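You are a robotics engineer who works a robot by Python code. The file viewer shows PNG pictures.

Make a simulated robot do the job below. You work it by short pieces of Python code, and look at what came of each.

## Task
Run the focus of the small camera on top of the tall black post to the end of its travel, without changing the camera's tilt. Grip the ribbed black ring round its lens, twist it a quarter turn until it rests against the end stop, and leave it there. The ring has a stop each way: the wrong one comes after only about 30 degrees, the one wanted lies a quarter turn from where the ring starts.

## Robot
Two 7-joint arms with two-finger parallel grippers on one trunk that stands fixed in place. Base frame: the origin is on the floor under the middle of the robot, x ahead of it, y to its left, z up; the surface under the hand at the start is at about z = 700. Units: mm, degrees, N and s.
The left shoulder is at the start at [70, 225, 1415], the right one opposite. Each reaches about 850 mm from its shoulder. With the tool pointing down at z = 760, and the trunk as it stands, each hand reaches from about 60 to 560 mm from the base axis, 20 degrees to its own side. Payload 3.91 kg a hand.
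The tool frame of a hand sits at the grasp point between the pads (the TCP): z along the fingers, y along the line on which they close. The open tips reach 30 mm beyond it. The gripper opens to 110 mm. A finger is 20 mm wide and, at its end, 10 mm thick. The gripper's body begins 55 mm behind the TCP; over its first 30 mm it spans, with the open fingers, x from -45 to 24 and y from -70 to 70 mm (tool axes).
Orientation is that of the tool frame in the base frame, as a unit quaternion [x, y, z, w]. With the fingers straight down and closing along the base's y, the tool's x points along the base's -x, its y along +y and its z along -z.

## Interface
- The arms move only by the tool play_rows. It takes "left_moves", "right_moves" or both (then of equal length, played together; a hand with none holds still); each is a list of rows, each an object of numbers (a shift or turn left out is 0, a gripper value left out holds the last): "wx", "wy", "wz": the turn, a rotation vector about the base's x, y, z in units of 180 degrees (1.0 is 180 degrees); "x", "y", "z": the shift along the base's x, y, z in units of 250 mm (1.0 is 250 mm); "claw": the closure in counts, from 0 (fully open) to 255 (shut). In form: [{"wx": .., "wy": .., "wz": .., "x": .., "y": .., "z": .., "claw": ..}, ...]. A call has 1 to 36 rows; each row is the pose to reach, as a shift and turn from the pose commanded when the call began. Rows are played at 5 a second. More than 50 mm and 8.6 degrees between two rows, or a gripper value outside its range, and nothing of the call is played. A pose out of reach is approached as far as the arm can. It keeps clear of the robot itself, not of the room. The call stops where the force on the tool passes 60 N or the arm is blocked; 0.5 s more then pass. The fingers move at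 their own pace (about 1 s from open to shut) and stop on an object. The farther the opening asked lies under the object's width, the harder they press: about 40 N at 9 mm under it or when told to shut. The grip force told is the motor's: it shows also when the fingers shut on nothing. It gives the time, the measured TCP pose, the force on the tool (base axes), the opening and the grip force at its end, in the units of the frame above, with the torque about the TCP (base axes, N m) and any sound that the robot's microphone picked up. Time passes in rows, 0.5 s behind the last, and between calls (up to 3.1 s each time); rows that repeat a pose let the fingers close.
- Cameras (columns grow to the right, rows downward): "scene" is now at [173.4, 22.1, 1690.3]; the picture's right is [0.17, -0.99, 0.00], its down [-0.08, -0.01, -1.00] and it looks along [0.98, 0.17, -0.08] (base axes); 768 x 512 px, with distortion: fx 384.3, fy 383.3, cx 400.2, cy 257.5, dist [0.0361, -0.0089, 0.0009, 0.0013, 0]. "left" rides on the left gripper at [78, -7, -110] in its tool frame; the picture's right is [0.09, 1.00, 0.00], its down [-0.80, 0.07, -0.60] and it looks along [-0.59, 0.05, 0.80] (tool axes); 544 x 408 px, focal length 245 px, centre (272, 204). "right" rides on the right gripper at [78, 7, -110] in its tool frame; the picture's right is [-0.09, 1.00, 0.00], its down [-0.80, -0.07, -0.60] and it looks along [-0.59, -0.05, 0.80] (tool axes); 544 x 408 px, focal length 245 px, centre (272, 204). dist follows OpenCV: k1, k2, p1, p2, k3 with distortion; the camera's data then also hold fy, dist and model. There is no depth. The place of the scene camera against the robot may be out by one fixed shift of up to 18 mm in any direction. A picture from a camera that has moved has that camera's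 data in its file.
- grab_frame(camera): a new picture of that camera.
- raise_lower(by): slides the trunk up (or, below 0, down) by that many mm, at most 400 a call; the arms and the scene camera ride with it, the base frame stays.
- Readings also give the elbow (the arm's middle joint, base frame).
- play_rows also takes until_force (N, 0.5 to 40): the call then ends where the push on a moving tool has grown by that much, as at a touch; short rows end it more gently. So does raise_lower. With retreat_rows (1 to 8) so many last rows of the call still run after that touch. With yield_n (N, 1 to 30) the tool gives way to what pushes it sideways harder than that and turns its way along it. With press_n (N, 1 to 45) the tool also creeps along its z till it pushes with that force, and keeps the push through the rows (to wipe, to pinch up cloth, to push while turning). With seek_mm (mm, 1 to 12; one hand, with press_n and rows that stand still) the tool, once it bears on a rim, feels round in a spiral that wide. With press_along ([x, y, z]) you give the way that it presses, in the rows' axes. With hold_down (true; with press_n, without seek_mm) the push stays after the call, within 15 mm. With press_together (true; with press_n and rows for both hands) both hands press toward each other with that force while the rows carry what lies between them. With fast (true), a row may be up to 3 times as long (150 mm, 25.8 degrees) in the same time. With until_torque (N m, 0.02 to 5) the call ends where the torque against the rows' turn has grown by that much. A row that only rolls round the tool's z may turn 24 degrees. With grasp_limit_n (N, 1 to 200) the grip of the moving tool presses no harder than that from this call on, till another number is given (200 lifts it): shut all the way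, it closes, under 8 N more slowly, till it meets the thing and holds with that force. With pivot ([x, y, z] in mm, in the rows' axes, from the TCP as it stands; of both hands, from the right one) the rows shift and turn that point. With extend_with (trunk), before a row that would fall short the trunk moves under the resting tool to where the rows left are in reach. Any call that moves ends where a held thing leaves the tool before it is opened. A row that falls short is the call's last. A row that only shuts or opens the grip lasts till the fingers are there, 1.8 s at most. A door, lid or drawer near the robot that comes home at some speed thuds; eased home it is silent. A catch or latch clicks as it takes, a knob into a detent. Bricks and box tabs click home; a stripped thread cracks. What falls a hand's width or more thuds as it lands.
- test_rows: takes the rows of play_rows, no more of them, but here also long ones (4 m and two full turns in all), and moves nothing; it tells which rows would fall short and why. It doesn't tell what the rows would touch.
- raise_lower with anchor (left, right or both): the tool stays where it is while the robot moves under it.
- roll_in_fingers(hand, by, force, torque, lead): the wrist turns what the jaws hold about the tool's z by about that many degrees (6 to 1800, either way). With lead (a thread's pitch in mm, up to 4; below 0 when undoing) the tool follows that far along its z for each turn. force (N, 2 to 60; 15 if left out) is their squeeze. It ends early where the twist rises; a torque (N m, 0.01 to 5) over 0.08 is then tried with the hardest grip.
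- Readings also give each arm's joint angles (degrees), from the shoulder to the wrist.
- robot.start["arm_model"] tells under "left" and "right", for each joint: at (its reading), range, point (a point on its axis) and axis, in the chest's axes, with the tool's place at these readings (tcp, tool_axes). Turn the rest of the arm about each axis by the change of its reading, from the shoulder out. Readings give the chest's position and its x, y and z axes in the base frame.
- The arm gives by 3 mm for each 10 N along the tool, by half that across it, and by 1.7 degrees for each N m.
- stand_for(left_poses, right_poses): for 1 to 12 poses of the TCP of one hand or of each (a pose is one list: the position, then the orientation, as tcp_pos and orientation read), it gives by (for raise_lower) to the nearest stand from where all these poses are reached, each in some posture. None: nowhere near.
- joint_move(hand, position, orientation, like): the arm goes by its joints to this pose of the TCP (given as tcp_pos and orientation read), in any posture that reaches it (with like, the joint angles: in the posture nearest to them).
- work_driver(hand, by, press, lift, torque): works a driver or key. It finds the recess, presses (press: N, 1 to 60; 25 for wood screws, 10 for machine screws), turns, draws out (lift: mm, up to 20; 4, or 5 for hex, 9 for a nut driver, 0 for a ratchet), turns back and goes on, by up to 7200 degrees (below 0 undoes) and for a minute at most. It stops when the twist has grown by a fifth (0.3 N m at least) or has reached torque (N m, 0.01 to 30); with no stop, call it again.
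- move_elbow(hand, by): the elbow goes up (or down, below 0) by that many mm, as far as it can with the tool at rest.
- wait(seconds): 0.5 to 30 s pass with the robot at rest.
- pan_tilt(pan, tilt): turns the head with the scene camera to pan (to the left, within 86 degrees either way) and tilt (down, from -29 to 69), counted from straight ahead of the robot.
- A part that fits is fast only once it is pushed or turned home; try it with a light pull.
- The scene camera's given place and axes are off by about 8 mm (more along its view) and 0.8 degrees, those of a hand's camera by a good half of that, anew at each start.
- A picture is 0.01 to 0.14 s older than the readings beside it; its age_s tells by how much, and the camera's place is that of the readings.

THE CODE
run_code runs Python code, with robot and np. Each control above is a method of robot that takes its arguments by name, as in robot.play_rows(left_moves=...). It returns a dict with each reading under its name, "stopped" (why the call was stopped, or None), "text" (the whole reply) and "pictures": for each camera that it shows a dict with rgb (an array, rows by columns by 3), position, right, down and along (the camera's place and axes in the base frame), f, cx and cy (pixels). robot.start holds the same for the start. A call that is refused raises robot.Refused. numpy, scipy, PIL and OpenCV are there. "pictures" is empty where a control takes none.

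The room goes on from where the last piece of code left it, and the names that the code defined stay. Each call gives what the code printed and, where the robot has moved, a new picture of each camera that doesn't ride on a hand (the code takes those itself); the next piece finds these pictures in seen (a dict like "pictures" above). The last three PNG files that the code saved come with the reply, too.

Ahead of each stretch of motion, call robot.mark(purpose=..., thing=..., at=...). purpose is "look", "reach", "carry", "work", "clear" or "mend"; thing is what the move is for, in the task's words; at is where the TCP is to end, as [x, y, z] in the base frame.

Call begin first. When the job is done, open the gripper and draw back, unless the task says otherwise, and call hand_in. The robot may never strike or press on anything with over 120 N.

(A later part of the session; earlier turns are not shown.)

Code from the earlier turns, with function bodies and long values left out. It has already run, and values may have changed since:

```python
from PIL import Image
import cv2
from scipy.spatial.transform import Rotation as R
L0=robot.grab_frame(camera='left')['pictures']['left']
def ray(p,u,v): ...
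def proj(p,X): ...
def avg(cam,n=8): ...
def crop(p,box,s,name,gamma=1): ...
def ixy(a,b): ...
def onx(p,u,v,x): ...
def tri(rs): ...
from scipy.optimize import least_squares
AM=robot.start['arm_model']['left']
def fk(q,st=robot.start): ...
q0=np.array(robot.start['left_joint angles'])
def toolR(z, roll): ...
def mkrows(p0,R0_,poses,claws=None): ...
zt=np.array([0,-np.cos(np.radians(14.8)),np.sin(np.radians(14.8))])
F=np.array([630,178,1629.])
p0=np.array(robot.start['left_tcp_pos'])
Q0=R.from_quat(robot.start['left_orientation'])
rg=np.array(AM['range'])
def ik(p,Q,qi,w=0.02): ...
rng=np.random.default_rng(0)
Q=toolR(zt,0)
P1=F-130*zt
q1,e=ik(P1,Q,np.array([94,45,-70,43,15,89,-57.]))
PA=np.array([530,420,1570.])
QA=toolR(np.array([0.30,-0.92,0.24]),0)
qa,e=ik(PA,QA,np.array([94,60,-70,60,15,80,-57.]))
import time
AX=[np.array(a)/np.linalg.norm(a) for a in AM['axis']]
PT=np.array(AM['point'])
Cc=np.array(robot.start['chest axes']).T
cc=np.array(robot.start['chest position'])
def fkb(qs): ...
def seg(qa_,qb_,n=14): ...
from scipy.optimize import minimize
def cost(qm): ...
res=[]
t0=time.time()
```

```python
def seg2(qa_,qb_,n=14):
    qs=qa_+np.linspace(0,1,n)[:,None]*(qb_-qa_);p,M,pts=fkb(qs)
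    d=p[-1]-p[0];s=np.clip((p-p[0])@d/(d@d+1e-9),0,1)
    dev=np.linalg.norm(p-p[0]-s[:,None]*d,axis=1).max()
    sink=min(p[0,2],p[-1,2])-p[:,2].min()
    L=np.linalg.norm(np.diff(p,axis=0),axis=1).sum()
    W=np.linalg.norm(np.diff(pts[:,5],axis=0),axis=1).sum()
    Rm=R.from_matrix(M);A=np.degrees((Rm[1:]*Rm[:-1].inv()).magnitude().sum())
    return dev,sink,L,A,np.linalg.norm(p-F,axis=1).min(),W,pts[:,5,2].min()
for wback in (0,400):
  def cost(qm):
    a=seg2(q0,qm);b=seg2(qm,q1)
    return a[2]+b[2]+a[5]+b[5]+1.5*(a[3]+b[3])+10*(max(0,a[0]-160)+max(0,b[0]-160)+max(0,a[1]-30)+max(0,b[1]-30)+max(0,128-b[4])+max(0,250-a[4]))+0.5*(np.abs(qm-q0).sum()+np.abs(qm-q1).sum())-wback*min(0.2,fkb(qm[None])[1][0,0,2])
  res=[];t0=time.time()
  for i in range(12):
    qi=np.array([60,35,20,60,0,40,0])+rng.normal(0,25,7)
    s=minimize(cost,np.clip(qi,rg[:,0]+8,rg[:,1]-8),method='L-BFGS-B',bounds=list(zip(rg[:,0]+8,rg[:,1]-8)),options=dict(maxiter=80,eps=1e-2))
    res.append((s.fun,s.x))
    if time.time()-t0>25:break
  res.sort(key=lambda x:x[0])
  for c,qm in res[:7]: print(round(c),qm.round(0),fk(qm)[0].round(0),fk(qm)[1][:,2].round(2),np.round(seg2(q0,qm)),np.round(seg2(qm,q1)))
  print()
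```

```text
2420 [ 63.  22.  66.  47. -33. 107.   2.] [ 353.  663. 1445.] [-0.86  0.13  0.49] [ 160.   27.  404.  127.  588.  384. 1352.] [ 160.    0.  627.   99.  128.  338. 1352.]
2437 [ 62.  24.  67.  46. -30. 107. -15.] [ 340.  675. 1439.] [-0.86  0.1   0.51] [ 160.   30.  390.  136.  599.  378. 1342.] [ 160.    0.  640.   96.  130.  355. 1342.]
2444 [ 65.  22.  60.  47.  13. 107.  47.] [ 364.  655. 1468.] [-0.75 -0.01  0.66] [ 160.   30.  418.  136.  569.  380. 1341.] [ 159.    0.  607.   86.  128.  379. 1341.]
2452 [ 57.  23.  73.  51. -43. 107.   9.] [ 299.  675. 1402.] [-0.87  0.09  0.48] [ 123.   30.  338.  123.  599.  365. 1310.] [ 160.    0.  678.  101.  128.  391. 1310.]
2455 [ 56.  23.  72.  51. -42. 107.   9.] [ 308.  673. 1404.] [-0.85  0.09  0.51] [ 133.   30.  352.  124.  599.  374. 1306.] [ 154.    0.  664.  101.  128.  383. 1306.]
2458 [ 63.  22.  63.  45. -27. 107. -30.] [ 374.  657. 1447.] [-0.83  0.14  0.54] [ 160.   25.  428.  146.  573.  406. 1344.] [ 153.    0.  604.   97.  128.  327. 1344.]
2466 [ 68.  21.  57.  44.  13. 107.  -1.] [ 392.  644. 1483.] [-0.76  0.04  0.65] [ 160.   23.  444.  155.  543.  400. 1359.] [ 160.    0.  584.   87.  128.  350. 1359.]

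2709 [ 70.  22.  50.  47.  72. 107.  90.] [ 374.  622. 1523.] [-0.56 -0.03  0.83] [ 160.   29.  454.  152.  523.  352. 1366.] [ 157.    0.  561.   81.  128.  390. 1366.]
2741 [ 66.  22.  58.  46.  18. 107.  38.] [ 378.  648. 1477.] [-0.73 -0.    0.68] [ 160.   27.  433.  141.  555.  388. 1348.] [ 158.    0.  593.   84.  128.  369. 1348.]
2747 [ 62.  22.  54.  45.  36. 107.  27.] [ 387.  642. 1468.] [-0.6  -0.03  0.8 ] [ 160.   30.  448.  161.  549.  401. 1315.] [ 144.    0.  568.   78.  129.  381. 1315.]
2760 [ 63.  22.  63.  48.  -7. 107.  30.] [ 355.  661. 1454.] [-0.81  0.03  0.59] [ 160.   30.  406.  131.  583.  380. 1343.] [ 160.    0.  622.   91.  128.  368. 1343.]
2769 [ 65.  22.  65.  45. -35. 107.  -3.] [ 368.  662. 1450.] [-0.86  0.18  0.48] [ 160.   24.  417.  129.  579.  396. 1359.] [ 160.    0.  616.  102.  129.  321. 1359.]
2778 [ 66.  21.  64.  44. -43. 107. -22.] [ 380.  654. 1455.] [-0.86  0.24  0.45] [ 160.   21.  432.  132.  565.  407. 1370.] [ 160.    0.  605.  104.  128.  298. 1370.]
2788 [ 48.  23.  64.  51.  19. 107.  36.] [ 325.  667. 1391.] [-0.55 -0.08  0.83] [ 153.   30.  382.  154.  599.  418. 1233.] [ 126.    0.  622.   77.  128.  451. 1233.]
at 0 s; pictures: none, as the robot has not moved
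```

```python
qm=np.array([64,22,63,47,-10,105,25.])
print(np.round(seg2(q0,qm)),np.round(seg2(qm,q1)))
N=12
init=np.vstack([q0+np.linspace(0,1,7)[:,None]*(qm-q0),(qm+np.linspace(0,1,7)[:,None]*(q1-qm))[1:]])
def totraj(qs):
    p,M,_=fkb(qs);p=p+np.linspace(1,0,len(qs))[:,None]*(p0-p[0]);return [(p[i],R.from_matrix(M[i])) for i in range(1,len(qs))]
print(robot.test_rows(left_moves=mkrows(p0,Q0,totraj(init)))['text'])
trajs={}
for wq in (0.8,1.5,3):
    def f(x):
        qs=np.vstack([q0,x.reshape(-1,7),q1]);p,M,pts=fkb(qs);Rm=R.from_matrix(M)
        return np.r_[np.diff(p,axis=0).ravel(),2.5*np.degrees((Rm[1:]*Rm[:-1].inv()).as_rotvec()).ravel(),wq*np.diff(qs,axis=0).ravel()]
    lo=np.tile(rg[:,0]+12,N-1);hi=np.tile(rg[:,1]-12,N-1)
    s=least_squares(f,np.clip(init[1:-1].ravel(),lo+.1,hi-.1),bounds=(lo,hi),max_nfev=40)
    qs=np.vstack([q0,s.x.reshape(-1,7),q1]);trajs[wq]=qs
    p,M,pts=fkb(qs)
    for i in range(N+1):print(qs[i].round(0),p[i].round(0),M[i][:,2].round(2),pts[i,3].round(0))
    print(wq,robot.test_rows(left_moves=mkrows(p0,Q0,totraj(qs)))['text'])
```

```text
[ 162.   28.  414.  132.  582.  384. 1347.] [ 161.    0.  622.   94.  128.  360. 1347.]
every row is in reach
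[170.  25. 134.  80. -33.  73.  98.] [ 325.  646. 1412.] [ 0.  0. -1.] [ 129.  363. 1675.]
[150.  13. 128.  75. -29.  87.  91.] [ 333.  619. 1433.] [-0.35  0.04 -0.94] [ 224.  308. 1659.]
[131.   3. 116.  71. -25.  97.  81.] [ 342.  593. 1454.] [-0.64  0.12 -0.76] [ 299.  257. 1607.]
[114.  -5. 101.  71. -19. 103.  69.] [ 351.  567. 1475.] [-0.86  0.2  -0.48] [ 346.  216. 1533.]
[ 96. -11.  84.  73. -13. 103.  56.] [ 362.  541. 1496.] [-0.95  0.27 -0.14] [ 366.  187. 1449.]
[ 79. -10.  65.  74.  -8. 103.  42.] [ 380.  511. 1518.] [-0.95  0.24  0.18] [ 364.  188. 1365.]
[ 64.  -4.  47.  73.  -3. 103.  25.] [ 403.  479. 1538.] [-0.88  0.12  0.46] [ 346.  221. 1298.]
[ 55.   8.  31.  71.   2. 103.   9.] [ 433.  447. 1555.] [-0.76 -0.08  0.64] [ 323.  274. 1262.]
[ 53.  20.  15.  66.   6. 103.  -8.] [ 468.  414. 1569.] [-0.63 -0.32  0.71] [ 303.  334. 1261.]
[ 56.  32.  -3.  60.   9. 103. -23.] [ 506.  384. 1578.] [-0.49 -0.55  0.68] [ 292.  384. 1292.]
[ 67.  40. -23.  51.  12. 103. -36.] [ 547.  356. 1584.] [-0.35 -0.75  0.57] [ 292.  413. 1341.]
[ 80.  44. -46.  44.  14. 100. -48.] [ 588.  330. 1590.] [-0.19 -0.89  0.42] [ 294.  423. 1390.]
[ 93.  44. -69.  39.  15.  92. -58.] [ 630.  304. 1596.] [ 0.   -0.97  0.26] [ 296.  422. 1435.]
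0.8 every row is in reach
[170.  25. 134.  80. -33.  73.  98.] [ 325.  646. 1412.] [ 0.  0. -1.] [ 129.  363. 1675.]
[150.  13. 128.  75. -30.  86.  90.] [ 332.  622. 1436.] [-0.34  0.06 -0.94] [ 222.  307. 1661.]
[132.   3. 116.  71. -25.  96.  79.] [ 342.  598. 1459.] [-0.63  0.15 -0.76] [ 297.  257. 1609.]
[114.  -5. 101.  70. -21. 102.  66.] [ 354.  574. 1483.] [-0.84  0.23 -0.49] [ 344.  219. 1536.]
[ 97.  -9.  83.  70. -15. 103.  53.] [ 368.  549. 1506.] [-0.94  0.29 -0.17] [ 366.  196. 1456.]
[ 81.  -8.  65.  70. -10. 103.  39.] [ 388.  521. 1530.] [-0.95  0.27  0.16] [ 367.  199. 1379.]
[ 68.  -2.  48.  69.  -5. 103.  24.] [ 413.  490. 1553.] [-0.89  0.15  0.44] [ 353.  228. 1317.]
[ 60.   8.  31.  67.   0. 103.   9.] [ 444.  456. 1571.] [-0.77 -0.04  0.63] [ 334.  276. 1282.]
[ 57.  20.  15.  62.   5. 103.  -6.] [ 478.  421. 1584.] [-0.64 -0.28  0.72] [ 315.  331. 1279.]
[ 60.  31.  -3.  56.   9. 103. -21.] [ 515.  388. 1591.] [-0.49 -0.52  0.7 ] [ 303.  378. 1304.]
[ 69.  39. -24.  49.  12. 103. -34.] [ 553.  358. 1594.] [-0.35 -0.73  0.58] [ 299.  407. 1348.]
[ 81.  43. -46.  43.  14.  99. -47.] [ 591.  330. 1595.] [-0.18 -0.88  0.43] [ 297.  420. 1392.]
[ 93.  44. -69.  39.  15.  92. -58.] [ 630.  304. 1596.] [ 0.   -0.97  0.26] [ 296.  422. 1435.]
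1.5 every row is in reach
[170.  25. 134.  80. -33.  73.  98.] [ 325.  646. 1412.] [ 0.  0. -1.] [ 129.  363. 1675.]
[152.  14. 127.  74. -29.  84.  87.] [ 328.  635. 1444.] [-0.3   0.09 -0.95] [ 215.  311. 1664.]
[135.   5. 115.  69. -25.  93.  75.] [ 337.  622. 1476.] [-0.58  0.19 -0.79] [ 287.  268. 1618.]
[118.  -1. 100.  65. -20.  99.  63.] [ 351.  604. 1508.] [-0.79  0.28 -0.55] [ 335.  241. 1554.]
[103.  -3.  83.  62. -16. 103.  50.] [ 371.  583. 1540.] [-0.91  0.33 -0.24] [ 362.  230. 1485.]
[ 89.  -1.  66.  60. -11. 103.  36.] [ 396.  558. 1572.] [-0.94  0.31  0.09] [ 370.  235. 1420.]
[ 78.   4.  49.  58.  -7. 103.  22.] [ 425.  525. 1599.] [-0.9   0.21  0.39] [ 364.  259. 1368.]
[ 71.  12.  31.  55.  -2. 103.   8.] [ 459.  486. 1620.] [-0.79  0.01  0.61] [ 350.  297. 1336.]
[ 68.  21.  14.  51.   2. 103.  -6.] [ 494.  444. 1631.] [-0.65 -0.24  0.72] [ 334.  339. 1329.]
[ 70.  31.  -5.  47.   6. 103. -20.] [ 529.  403. 1632.] [-0.49 -0.5   0.72] [ 319.  376. 1344.]
[ 75.  38. -26.  43.   9. 102. -33.] [ 563.  365. 1624.] [-0.33 -0.72  0.61] [ 308.  402. 1372.]
[ 84.  43. -47.  41.  12.  98. -46.] [ 596.  332. 1611.] [-0.16 -0.88  0.45] [ 300.  417. 1403.]
[ 93.  44. -69.  39.  15.  92. -58.] [ 630.  304. 1596.] [ 0.   -0.97  0.26] [ 296.  422. 1435.]
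3 every row is in reach
at 0 s; pictures: scene
```

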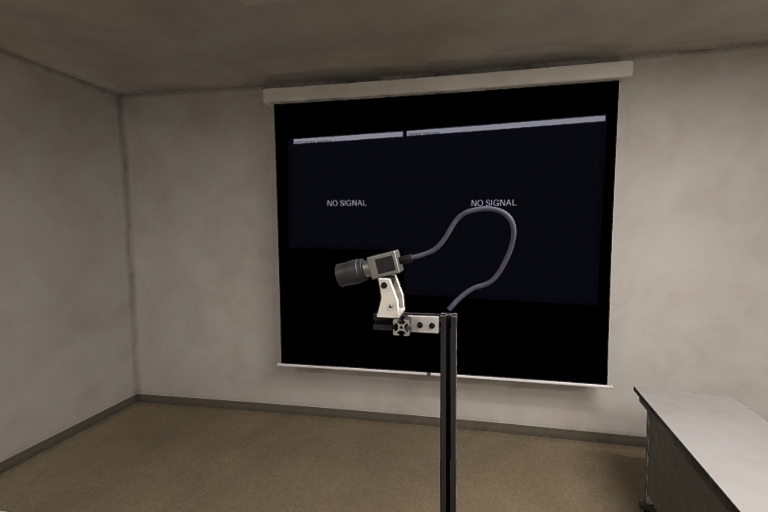

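```python
from scipy.interpolate import CubicSpline
qs=trajs[1.5]
ext=[(F,toolR(zt,0)),(F,toolR(zt,50)),(F,toolR(zt,98)),(F,toolR(zt,0)),(F,toolR(zt,-50)),(F,toolR(zt,-98))]
t1=robot.test_rows(left_moves=mkrows(p0,Q0,totraj(qs)+ext))['text'];print(t1)
cs=CubicSpline(np.linspace(0,1,N+1),qs)
v=np.r_[0.4,0.75,np.ones(29),0.75,0.4];s=np.r_[0,np.cumsum(v)/v.sum()]
poses=totraj(cs(s))
allp=[(p0,Q0)]+poses
print(max(np.degrees((b[1]*a[1].inv()).magnitude()) for a,b in zip(allp,allp[1:])))
rows=mkrows(p0,Q0,poses,claws=np.clip((s[1:]-0.6)/0.3,0,1)*110)
t2=robot.test_rows(left_moves=rows)['text'];print(t2)
if 'every row' in t1 and 'every row' in t2:
    robot.mark(purpose='reach',thing='ribbed black focus ring',at=P1.tolist())
    r=robot.play_rows(left_moves=rows);print(r['text']);rA=r
    LA=avg('left');crop(LA,(0,0,544,408),2,'a.png',0.8)
    SB=avg('scene')
```

```text
left hand would fall short: row 18 (row 18: joint 6 at its end (1 is at the shoulder); short by 1.0 mm and 297.0 degrees; another posture of the arm reaches the last pose; with extend_with the robot looks for a place from which the rows are in reach)
8.360392968107108
every row is in reach
at 0 s; pictures: scene
```

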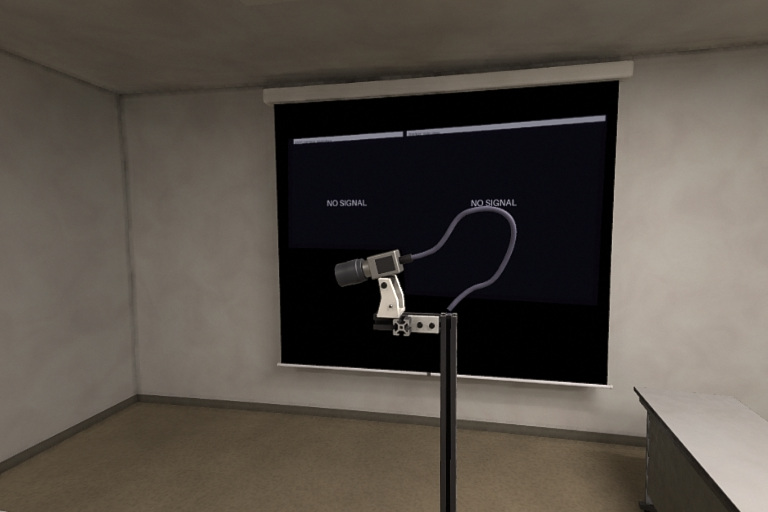

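```python
robot.mark(purpose='reach',thing='ribbed black focus ring',at=P1.tolist())
r=robot.play_rows(left_moves=rows);print(r['text']);rA=r
LA=avg('left');crop(LA,(0,0,544,408),2,'a.png',0.8)
SB=avg('scene')
print(poses[-1][0],poses[-1][1].as_quat())
print({k:v for k,v in LA.items() if k!='rgb'});print({k:v for k,v in SB.items() if k!='rgb'})
```

```text
t: 7.1
left_tcp_pos: [631.8, 304.9, 1598.1]
left_orientation: [0.432, -0.432, 0.559, 0.56]
left_wrist_force: [-0.3, 0.6, -0.6]
left_torque: [-0.03, 0.01, 0.03]
left_opening: 63.1
left_gripper_force: 0.1
left_joint angles: [92.1, 36.0, -63.6, 27.7, 46.5, 99.9, -26.9]
left_elbow: [324.4, 386.9, 1433.1]
right_tcp_pos: [429.5, -224.3, 1412.6]
right_orientation: [0.0, 1.0, -0.001, -0.001]
right_wrist_force: [0.5, -0.4, -0.1]
right_torque: [0.0, 0.02, 0.01]
right_opening: 110.1
right_gripper_force: 0.0
right_joint angles: [-18.6, 146.2, 44.3, 105.1, -83.2, 52.7, 140.5]
right_elbow: [166.5, -381.8, 1651.3]
left joints allow a turn about the tool's z of: [110.0, -240.0]
trunk travel left (down, up): [-910.0, 30.0]
chest position: [6.9, 1.5, 1413.8]
chest axes: [[1.0, 0.0, -0.0043], [0.0, 1.0, -0.0007], [0.0043, 0.0007, 1.0]]
head pan, tilt: [9.6, 4.4]
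[ 629.999  303.686 1595.792] [ 0.431 -0.431  0.56   0.56 ]
{'position': array([ 639.7,  430.3, 1647.3]), 'right': array([-0.996,  0.023,  0.086]), 'down': array([-0.071,  0.372, -0.925]), 'along': array([-0.053, -0.928, -0.369]), 'f': 245.2, 'cx': 272.0, 'cy': 204.0, 'age_s': 0.02}
{'position': array([ 175.6,   21.2, 1689.1]), 'right': array([ 0.167, -0.986, -0.   ]), 'down': array([-0.081, -0.014, -0.997]), 'along': array([ 0.983,  0.167, -0.082]), 'f': 384.3, 'cx': 400.2, 'cy': 257.5, 'fy': 383.3, 'dist': array([ 0.036, -0.009,  0.001,  0.001,  0.   ]), 'model': 'radial', 'age_s': 0.037}
at 7 s; pictures: scene, a.png
```

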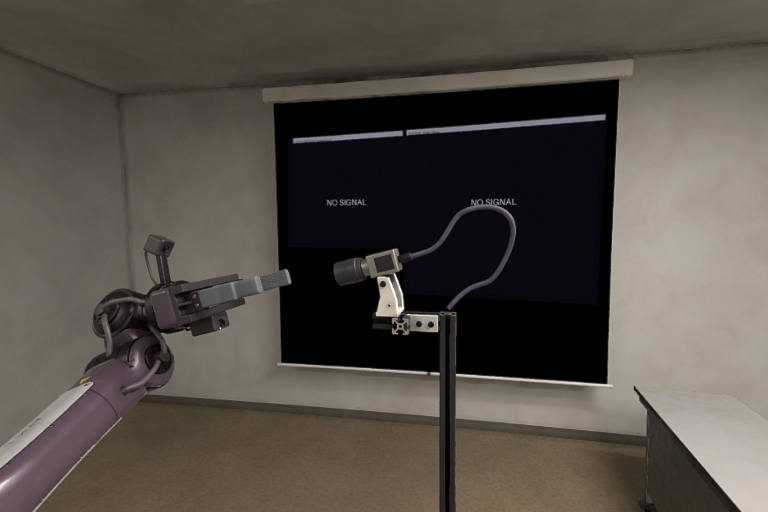

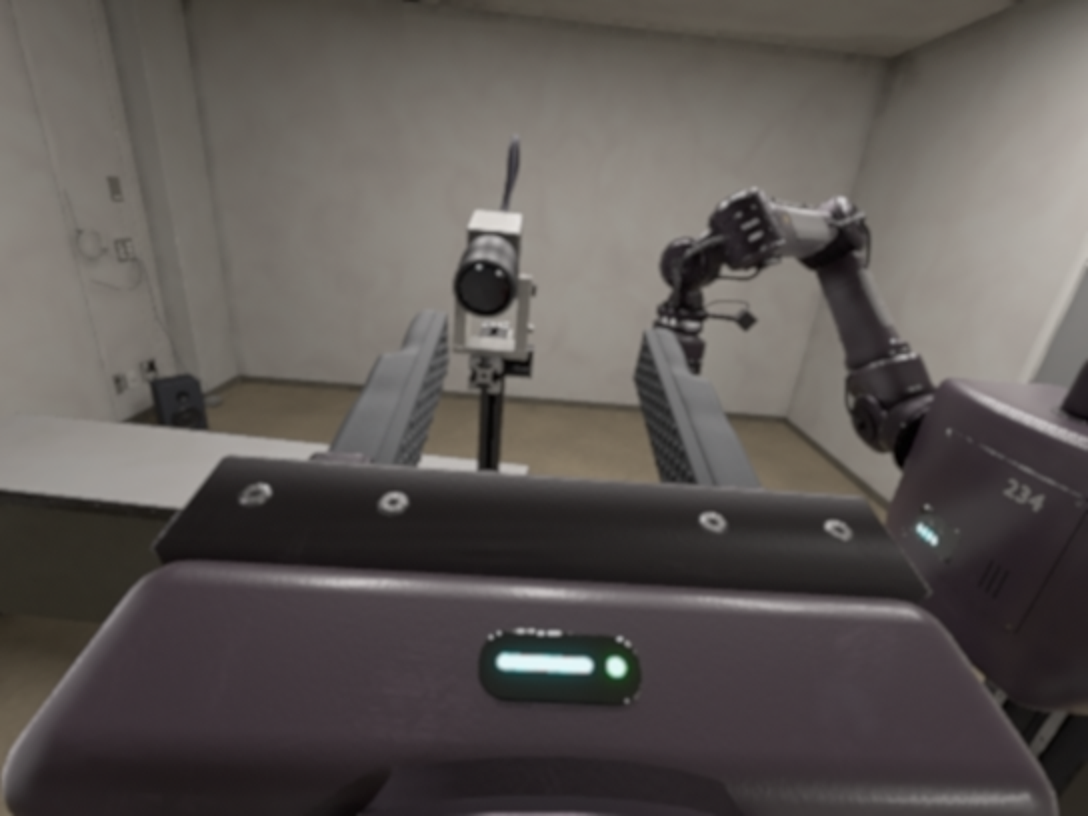

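```python
from PIL import ImageDraw
def tool(r): return np.array(r['left_tcp_pos']),R.from_quat(r['left_orientation'])
def fingerpts(r):
    p,Q=tool(r);h=r['left_opening']/2
    return p+Q.apply([[sx*10,sy*(h+t),30] for sy in(-1,1) for sx in(-1,1) for t in (0,10)]+[[0,0,0],[0,0,30]])
def over(p,box,s,name,X=None,gamma=0.7,rad=2,uv=None):
    im=crop(p,box,s,name,gamma);d=ImageDraw.Draw(im)
    pts=[] if X is None else list(proj(p,X))
    for u,v in pts:
        a,b=(u+.5-box[0])*s,(v+.5-box[1])*s;d.ellipse([a-rad,b-rad,a+rad,b+rad],fill=(255,0,0))
    for u,v in ([] if uv is None else uv):
        a,b=(u+.5-box[0])*s,(v+.5-box[1])*s;d.ellipse([a-rad,b-rad,a+rad,b+rad],fill=(0,255,0))
    im.save(name)
pA,QA=tool(rA)
print(QA.inv().apply(LA['position']-pA),QA.inv().apply([LA['right'],LA['down'],LA['along']]))
over(LA,(170,90,380,250),6,'a.png',fingerpts(rA))
over(LA,(205,95,285,205),10,'b.png')
over(SB,(190,230,420,340),6,'c.png',fingerpts(rA))
print(tri([ray(LA,242,144),ray(SB,337.3,274.5)]))
```

```text
[  79.335   -7.717 -108.879] [[ 0.088  0.996  0.001]
 [-0.801  0.071 -0.594]
 [-0.592  0.052  0.804]]
(array([ 661.175,  189.5  , 1617.98 ]), [np.float64(6.824178053568773), np.float64(6.824178053568725)])
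at 7 s; pictures: a.png, b.png, c.png
```

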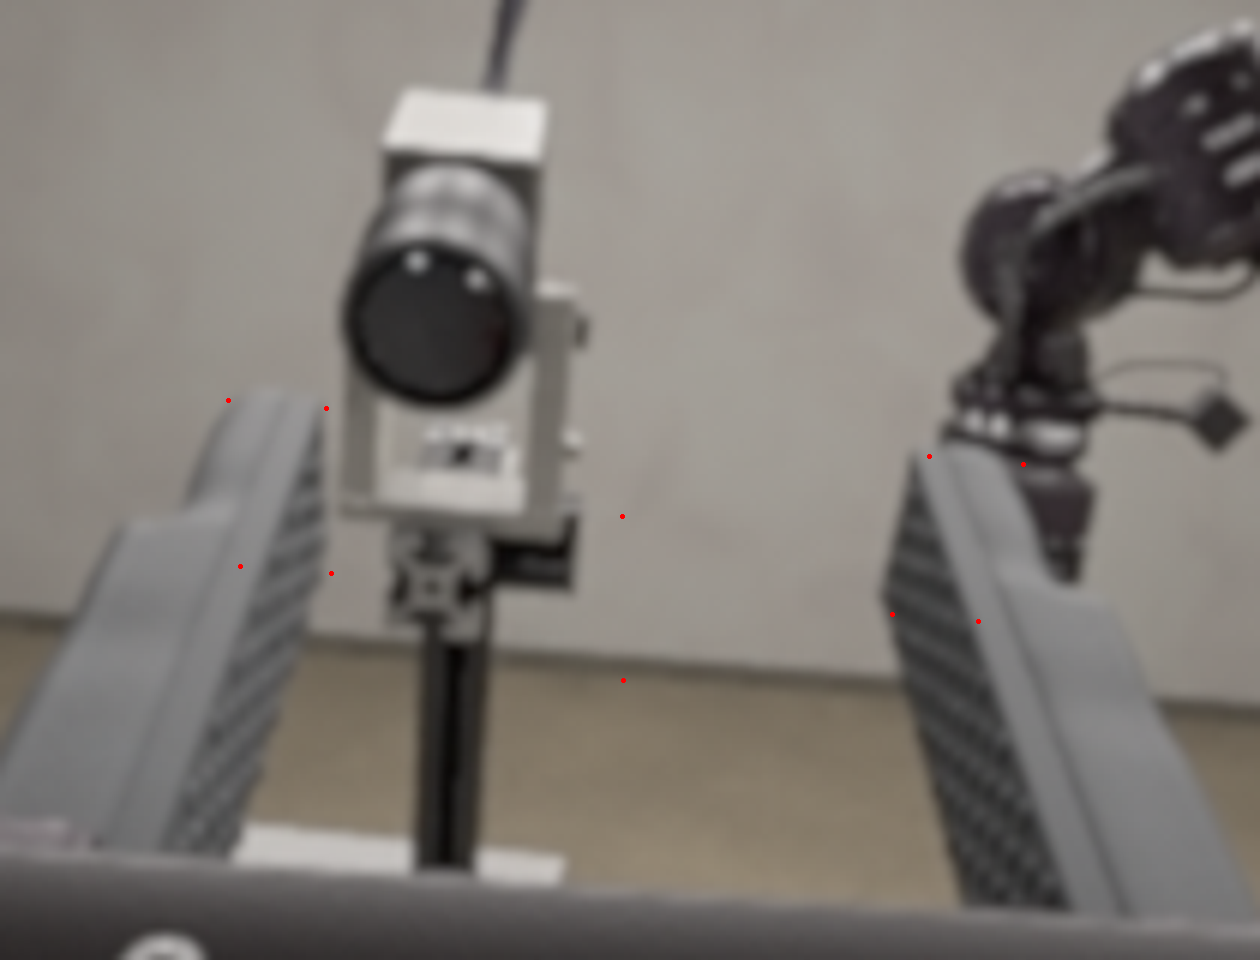

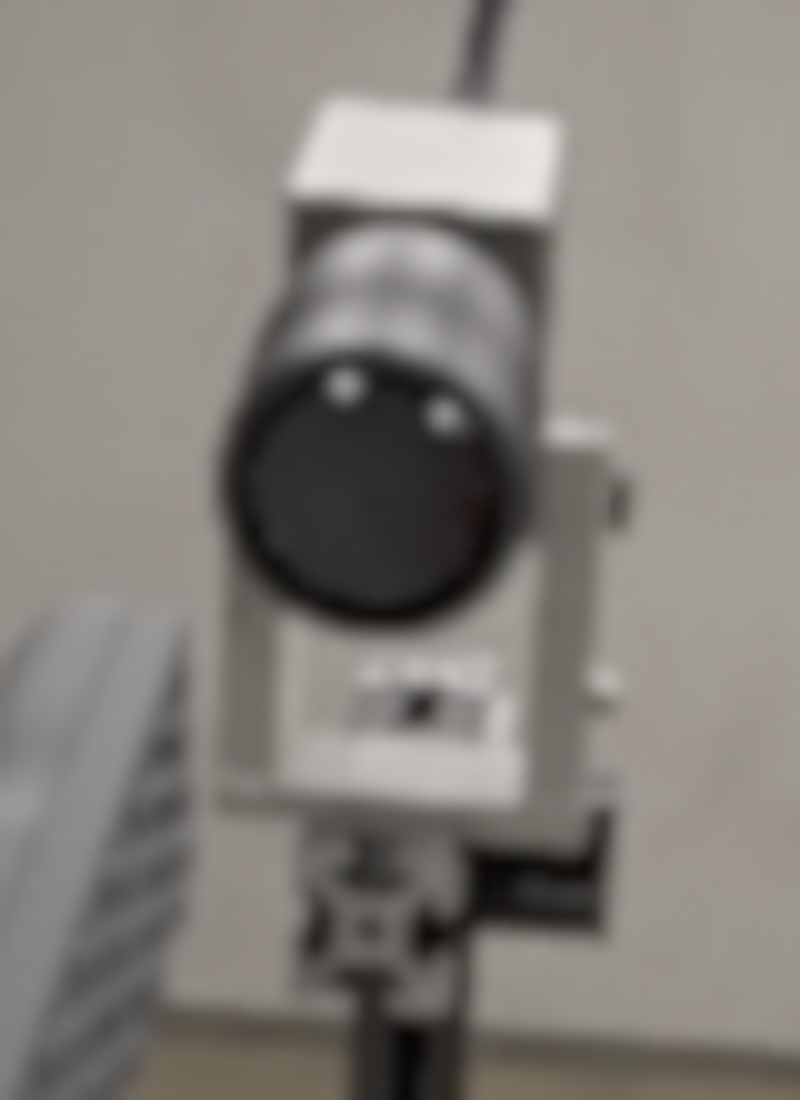

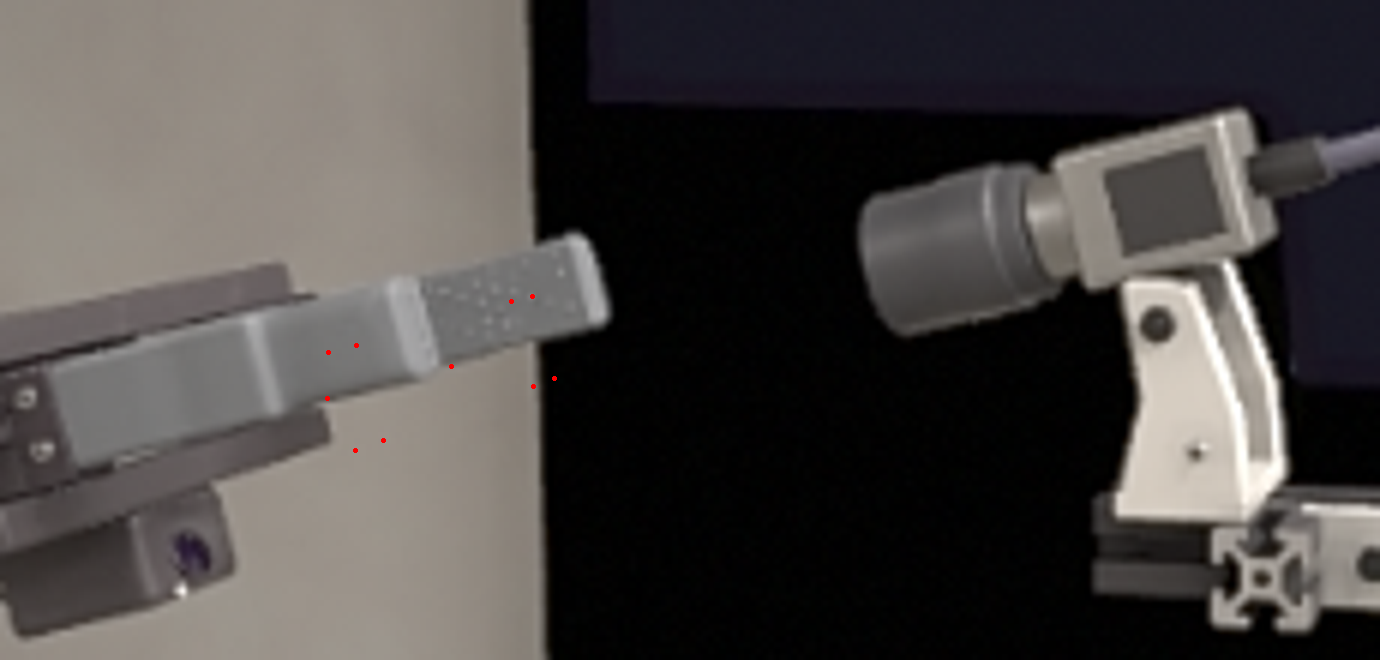

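```python
SB=avg('scene',24);LA=avg('left',16)
def stretch(p,box,s,name,lo,hi):
    a=np.clip((p['rgb']-lo)/(hi-lo),0,1)[box[1]:box[3],box[0]:box[2]]
    a=cv2.resize(a.astype(np.float32),None,fx=s,fy=s,interpolation=cv2.INTER_CUBIC)
    Image.fromarray((np.clip(a,0,1)*255).astype(np.uint8)).save(name)
stretch(SB,(328,248,378,292),24,'a.png',0,100)
crop(SB,(240,260,300,300),20,'b.png',0.7)
crop(SB,(355,240,415,290),20,'c.png',0.7)
```

```text
at 7 s; pictures: a.png, b.png, c.png
```

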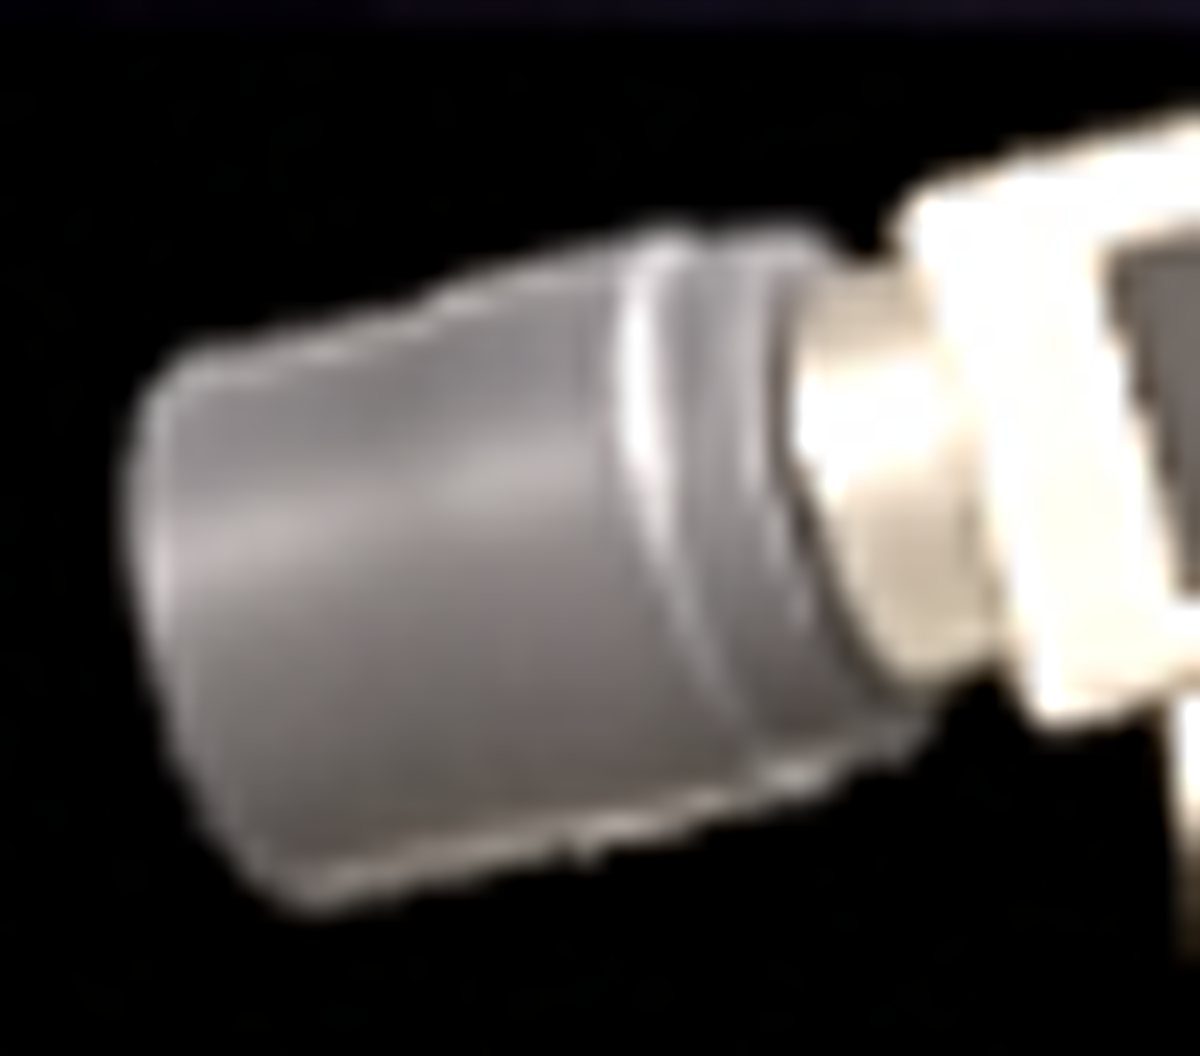

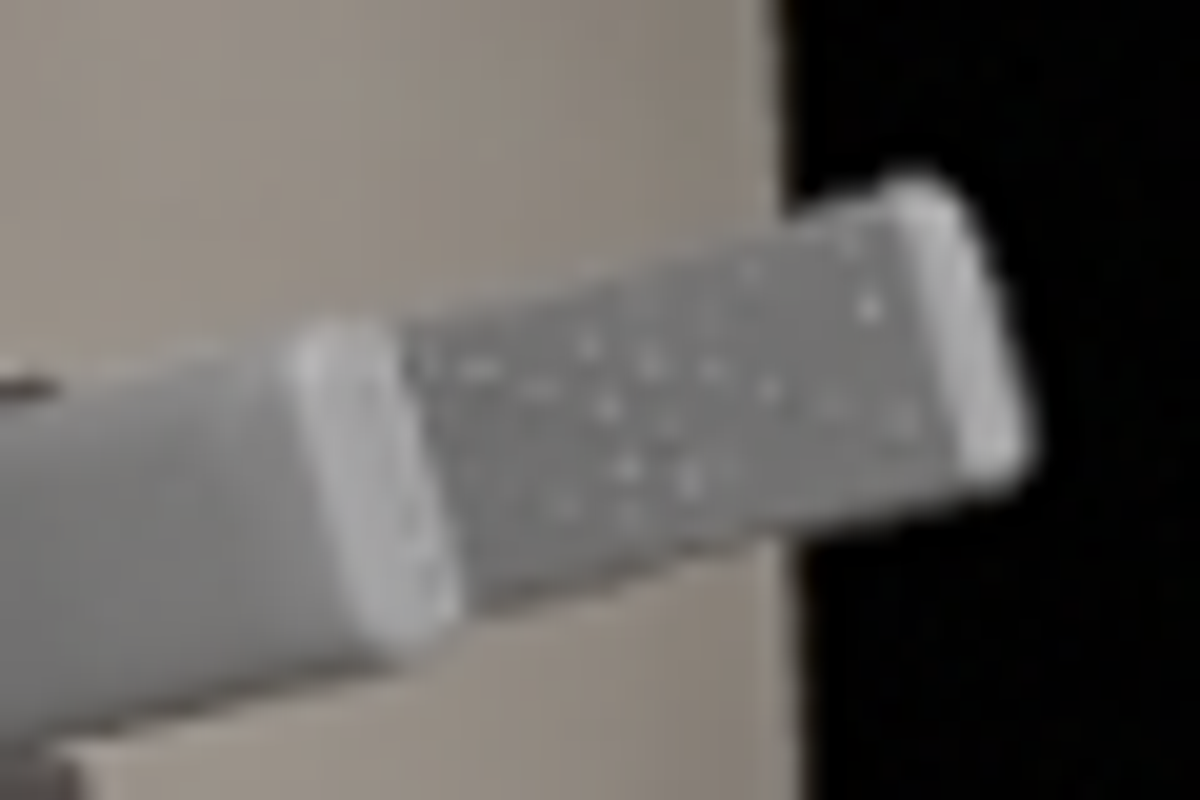

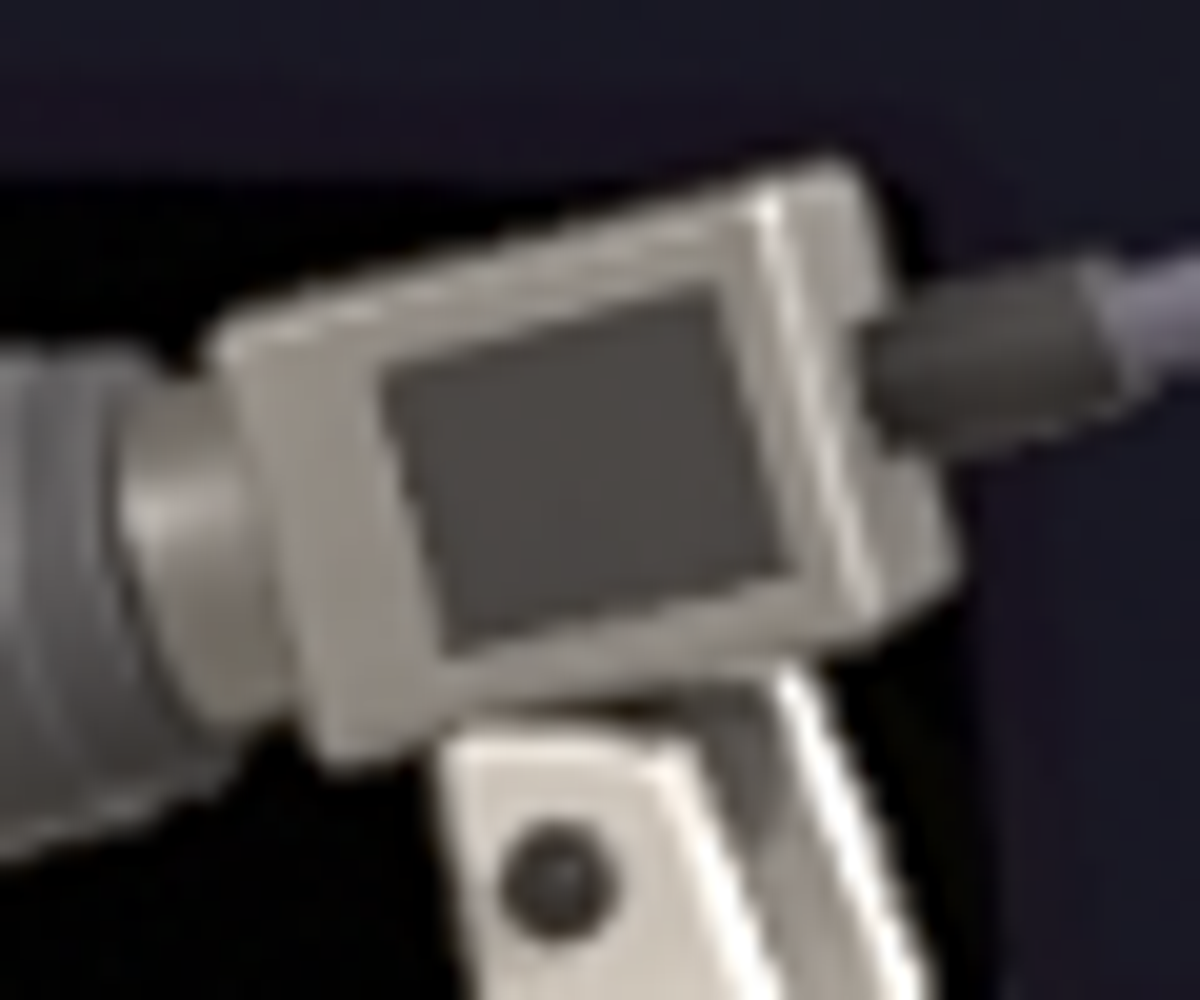

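```python
def px(box,s,pts): return np.array(box[:2])+np.array(pts,float)/s-.5
CAMT=np.array([78,-7,-110.])
def corr(p,x,r=None):
    q=dict(p)
    if r is None:
        D=R.from_rotvec(np.radians(x[3:6]));q['position']=p['position']+x[:3]
    else:
        _,Q=tool(r);D=R.from_rotvec(Q.apply(np.radians(x[3:6])));q['position']=p['position']+Q.apply(x[:3])
    for k in('right','down','along'):q[k]=D.apply(p[k])
    return q
def lensR(tilt,yaw):
    t,y=np.radians([tilt,yaw]);return toolR(np.array([np.sin(y)*np.cos(t),-np.cos(y)*np.cos(t),np.sin(t)]),0)
# lens frame: z backwards along the axis, x up, y toward the robot
def body(x):
    h,w,z0,z1=x[17:21]
    return dict(nft=[h,w,z0],nrt=[h,w,z1],frt=[h,-w,z1],fft=[h,-w,z0],nfb=[-h,w,z0],nrb=[-h,w,z1],frb=[-h,-w,z1],front=[0,0,0],rr=[0,0,x[21]])
OBS=[]
for k,uv in dict(nft=(212,345),nrt=(765,205),frt=(845,152),nfb=(330,780),nrb=(880,640),frb=(968,580)).items(): OBS.append((SB,None,k,px((355,240),20,uv),0.5))
OBS.append((SB,None,'front',px((328,248),24,(240,634)),0.3));OBS.append((SB,None,'rr',px((328,248),24,(750,509)),0.3))
for k,uv in dict(fft=(287,194),nft=(553,218),frt=(328,97),nrt=(563,117),front=(371,492)).items(): OBS.append((LA,rA,k,px((205,95),10,uv),0.4))
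def tp(r,v): p,Q=tool(r);return p+Q.apply(v)
h=rA['left_opening']/2
FOBS=[(SB,None,tp(rA,[0,h+5,30]),px((240,260),20,(382,484)),0.4),(SB,None,tp(rA,[0,-h-5,30]),px((240,260),20,(964,333)),0.4),
      (LA,rA,tp(rA,[0,-h,30]),px((170,90),6,(324,482)),0.7),(LA,rA,tp(rA,[0,h,30]),px((170,90),6,(901,528)),0.7)]
def resid(x):
    B=body(x);Ql=lensR(x[15],x[16]);out=[x[:3]/12,x[3:6]/0.6,x[6:9]/2.5,x[9:12]/0.35]
    for p,r,k,uv,sg in OBS:
        c=corr(p,x[:6]) if r is None else corr(p,x[6:12],r)
        out.append((proj(c,x[12:15]+Ql.apply(B[k]))[0]-uv)/sg)
    for p,r,X,uv,sg in FOBS:
        c=corr(p,x[:6]) if r is None else corr(p,x[6:12],r)
        out.append((proj(c,X)[0]-uv)/sg)
    return np.concatenate(out)
x0=np.r_[np.zeros(12),660,200,1615,15,0,14.5,14.5,42,80,26]
s=least_squares(resid,x0);X=s.x;sd=np.sqrt(np.diag(np.linalg.inv(s.jac.T@s.jac)))
print(X[:6],X[6:12]);print(X[12:],sd[12:]);print(s.fun[12:].reshape(-1,2).T)
print(QA.inv().apply(X[12:15]-pA))
```

```text
[  5.031  11.212 -13.465   0.076   0.231   0.456] [-0.395  0.685 -1.836 -0.017 -0.006 -0.085]
[ 658.556  200.611 1611.281   14.133   -0.127   13.943   13.773   45.662
   82.696   29.53 ] [0.639 1.457 0.549 0.434 0.466 0.303 0.252 0.907 1.342 0.721]
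[[-0.316  0.636  0.894 -1.184  0.108 -1.042  0.728  0.058 -0.139 -0.432
  -0.097  0.369  0.453  0.121 -0.502 -0.075 -0.078]
 [-0.76  -0.615  1.983 -1.25  -0.435  0.518 -0.228  0.241 -1.192 -1.111
   0.105  0.664  1.86   0.961 -0.501 -0.14  -0.283]]
[-13.603 -26.862 104.208]
at 7 s; pictures: none, as the robot has not moved
```

```python
F=X[12:15].copy();QL=lensR(14.3,0);zt=QL.apply([0,0,1])
P2=F-50*zt
def line(pa,Qa,pb,Qb,n,ease=True):
    s=np.linspace(0,1,n+1)[1:]
    if ease:s=0.5*s+0.5*(3*s**2-2*s**3)
    w=(Qb*Qa.inv()).as_rotvec()
    return [(pa+(pb-pa)*t,R.from_rotvec(w*t)*Qa) for t in s]
robot.mark(purpose='reach',thing='ribbed black focus ring',at=P2.tolist())
r=robot.play_rows(left_moves=mkrows(pA,QA,line(pA,QA,P2,QL,5),claws=np.linspace(115,140,5)));print(r['text']);rB=r
LB=avg('left',12);SC=avg('scene',16)
print(P2,QL.as_quat())
def circ(F,Q,z,rad,n=24):
    a=np.linspace(0,2*np.pi,n,endpoint=False);return F+Q.apply(np.stack([rad*np.cos(a),rad*np.sin(a),np.full(n,z)],1))
over(corr(LB,X[6:12],rB),(205,100,345,220),8,'a.png',np.vstack([fingerpts(rB),circ(F,QL,0,15),F]))
over(corr(SC,X[:6]),(280,240,410,305),10,'b.png',np.vstack([fingerpts(rB),circ(F,QL,0,15),circ(F,QL,28,16),F]))
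```

```text
t: 9.4
left_tcp_pos: [655.6, 246.5, 1597.7]
left_orientation: [0.433, -0.436, 0.557, 0.558]
left_wrist_force: [-0.5, -0.8, -0.4]
left_torque: [0.0, 0.02, -0.01]
left_opening: 49.7
left_gripper_force: 0.1
left_joint angles: [93.7, 29.9, -69.7, 25.1, 48.5, 94.8, -28.5]
left_elbow: [336.1, 360.0, 1437.4]
right_tcp_pos: [429.4, -224.4, 1412.6]
right_orientation: [0.0, 1.0, -0.001, -0.001]
right_wrist_force: [0.3, -0.5, 1.0]
right_torque: [0.03, 0.01, 0.0]
right_opening: 110.1
right_gripper_force: 0.0
right_joint angles: [-18.6, 146.2, 44.3, 105.1, -83.2, 52.7, 140.5]
right_elbow: [166.5, -381.8, 1651.3]
left joints allow a turn about the tool's z of: [110.0, -250.0]
trunk travel left (down, up): [-910.0, 30.0]
chest position: [7.0, 1.4, 1413.8]
chest axes: [[1.0, 0.0, -0.0044], [0.0, 1.0, -0.0006], [0.0044, 0.0006, 1.0]]
head pan, tilt: [9.6, 4.4]
[ 658.556  249.062 1598.931] [ 0.434 -0.434  0.558  0.558]
at 9 s; pictures: scene, a.png, b.png
```

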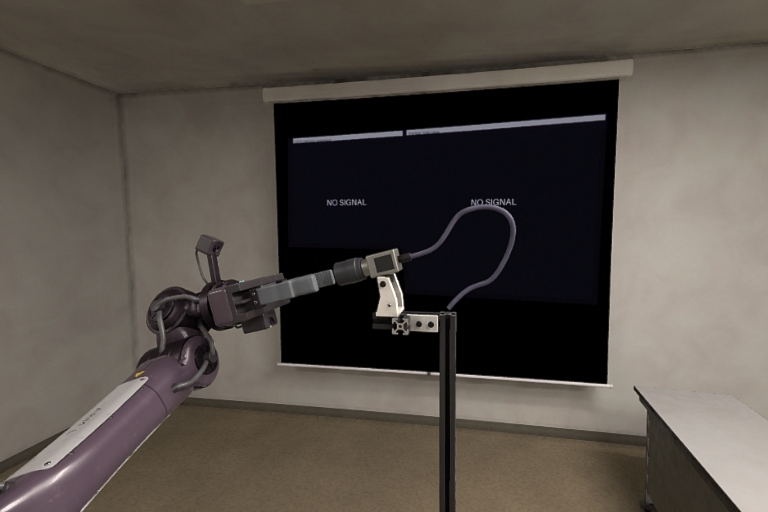

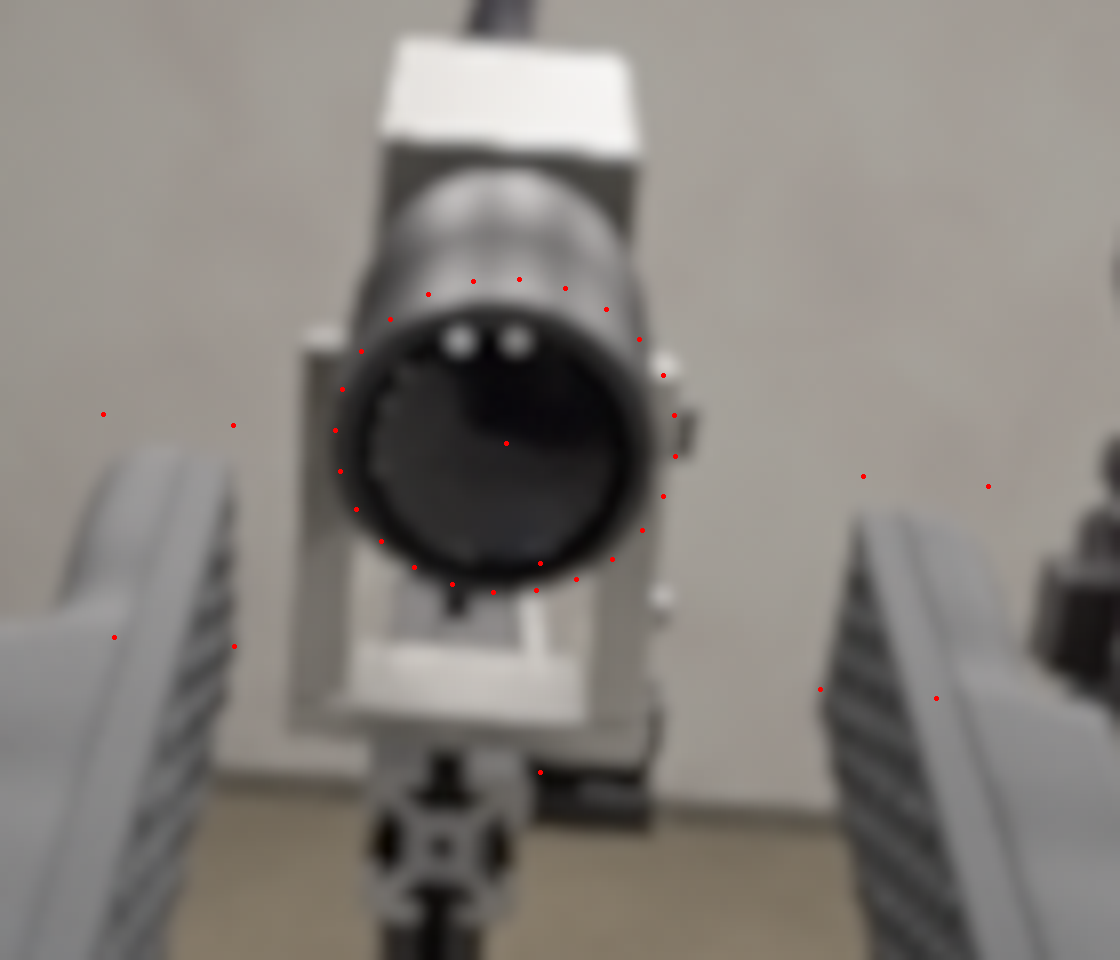

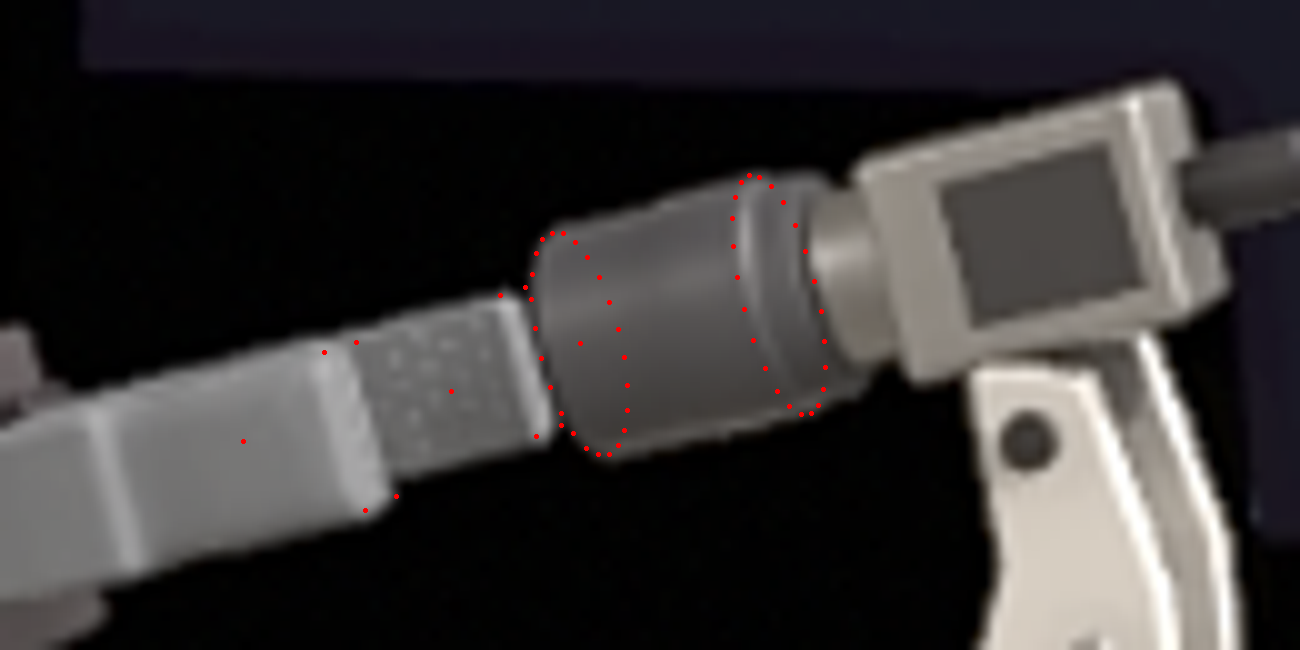

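```python
for r_,L in ((robot.start,L0),(rA,LA),(rB,LB)):
    p,Q=tool(r_);print(Q.inv().apply(L['position']-p),Q.inv().apply([L['right'],L['down'],L['along']]).ravel())
g=robot.grab_frame(camera='left');print(g.keys());print([robot.grab_frame(camera='left')['pictures']['left']['position'] for i in range(3)])
t=robot.test_rows(left_moves=[{'x':0.0}]);print({k:v for k,v in t.items() if k!='pictures'})
print(SB['position'],SC['position'],SB['along'],SC['along'])
crop(LB,(235,100,300,185),14,'a.png',0.7)
crop(SC,(300,258,345,298),25,'b.png',0.7)
crop(LB,(210,148,335,215),10,'c.png',0.7)
```

```text
[  77.722   -7.722 -110.93 ] [ 0.086  0.996 -0.    -0.8    0.069 -0.596 -0.594  0.051  0.803]
[  79.335   -7.717 -108.879] [ 0.088  0.996  0.001 -0.801  0.071 -0.594 -0.592  0.052  0.804]
[  77.186   -7.451 -110.009] [ 0.086  0.996  0.    -0.802  0.069 -0.594 -0.592  0.051  0.805]
dict_keys(['stopped', 'text', 'taken', 'pictures'])
[array([ 663.4,  372. , 1645.7]), array([ 663.4,  372. , 1645.7]), array([ 663.4,  372. , 1645.7])]
{'stopped': None, 'text': 'every row is in reach', 'every row is in reach': ''}
[ 175.6   21.2 1689.1] [ 175.8   21.1 1689.1] [ 0.983  0.167 -0.082] [ 0.983  0.167 -0.082]
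at 9 s; pictures: scene, a.png, b.png, c.png
```

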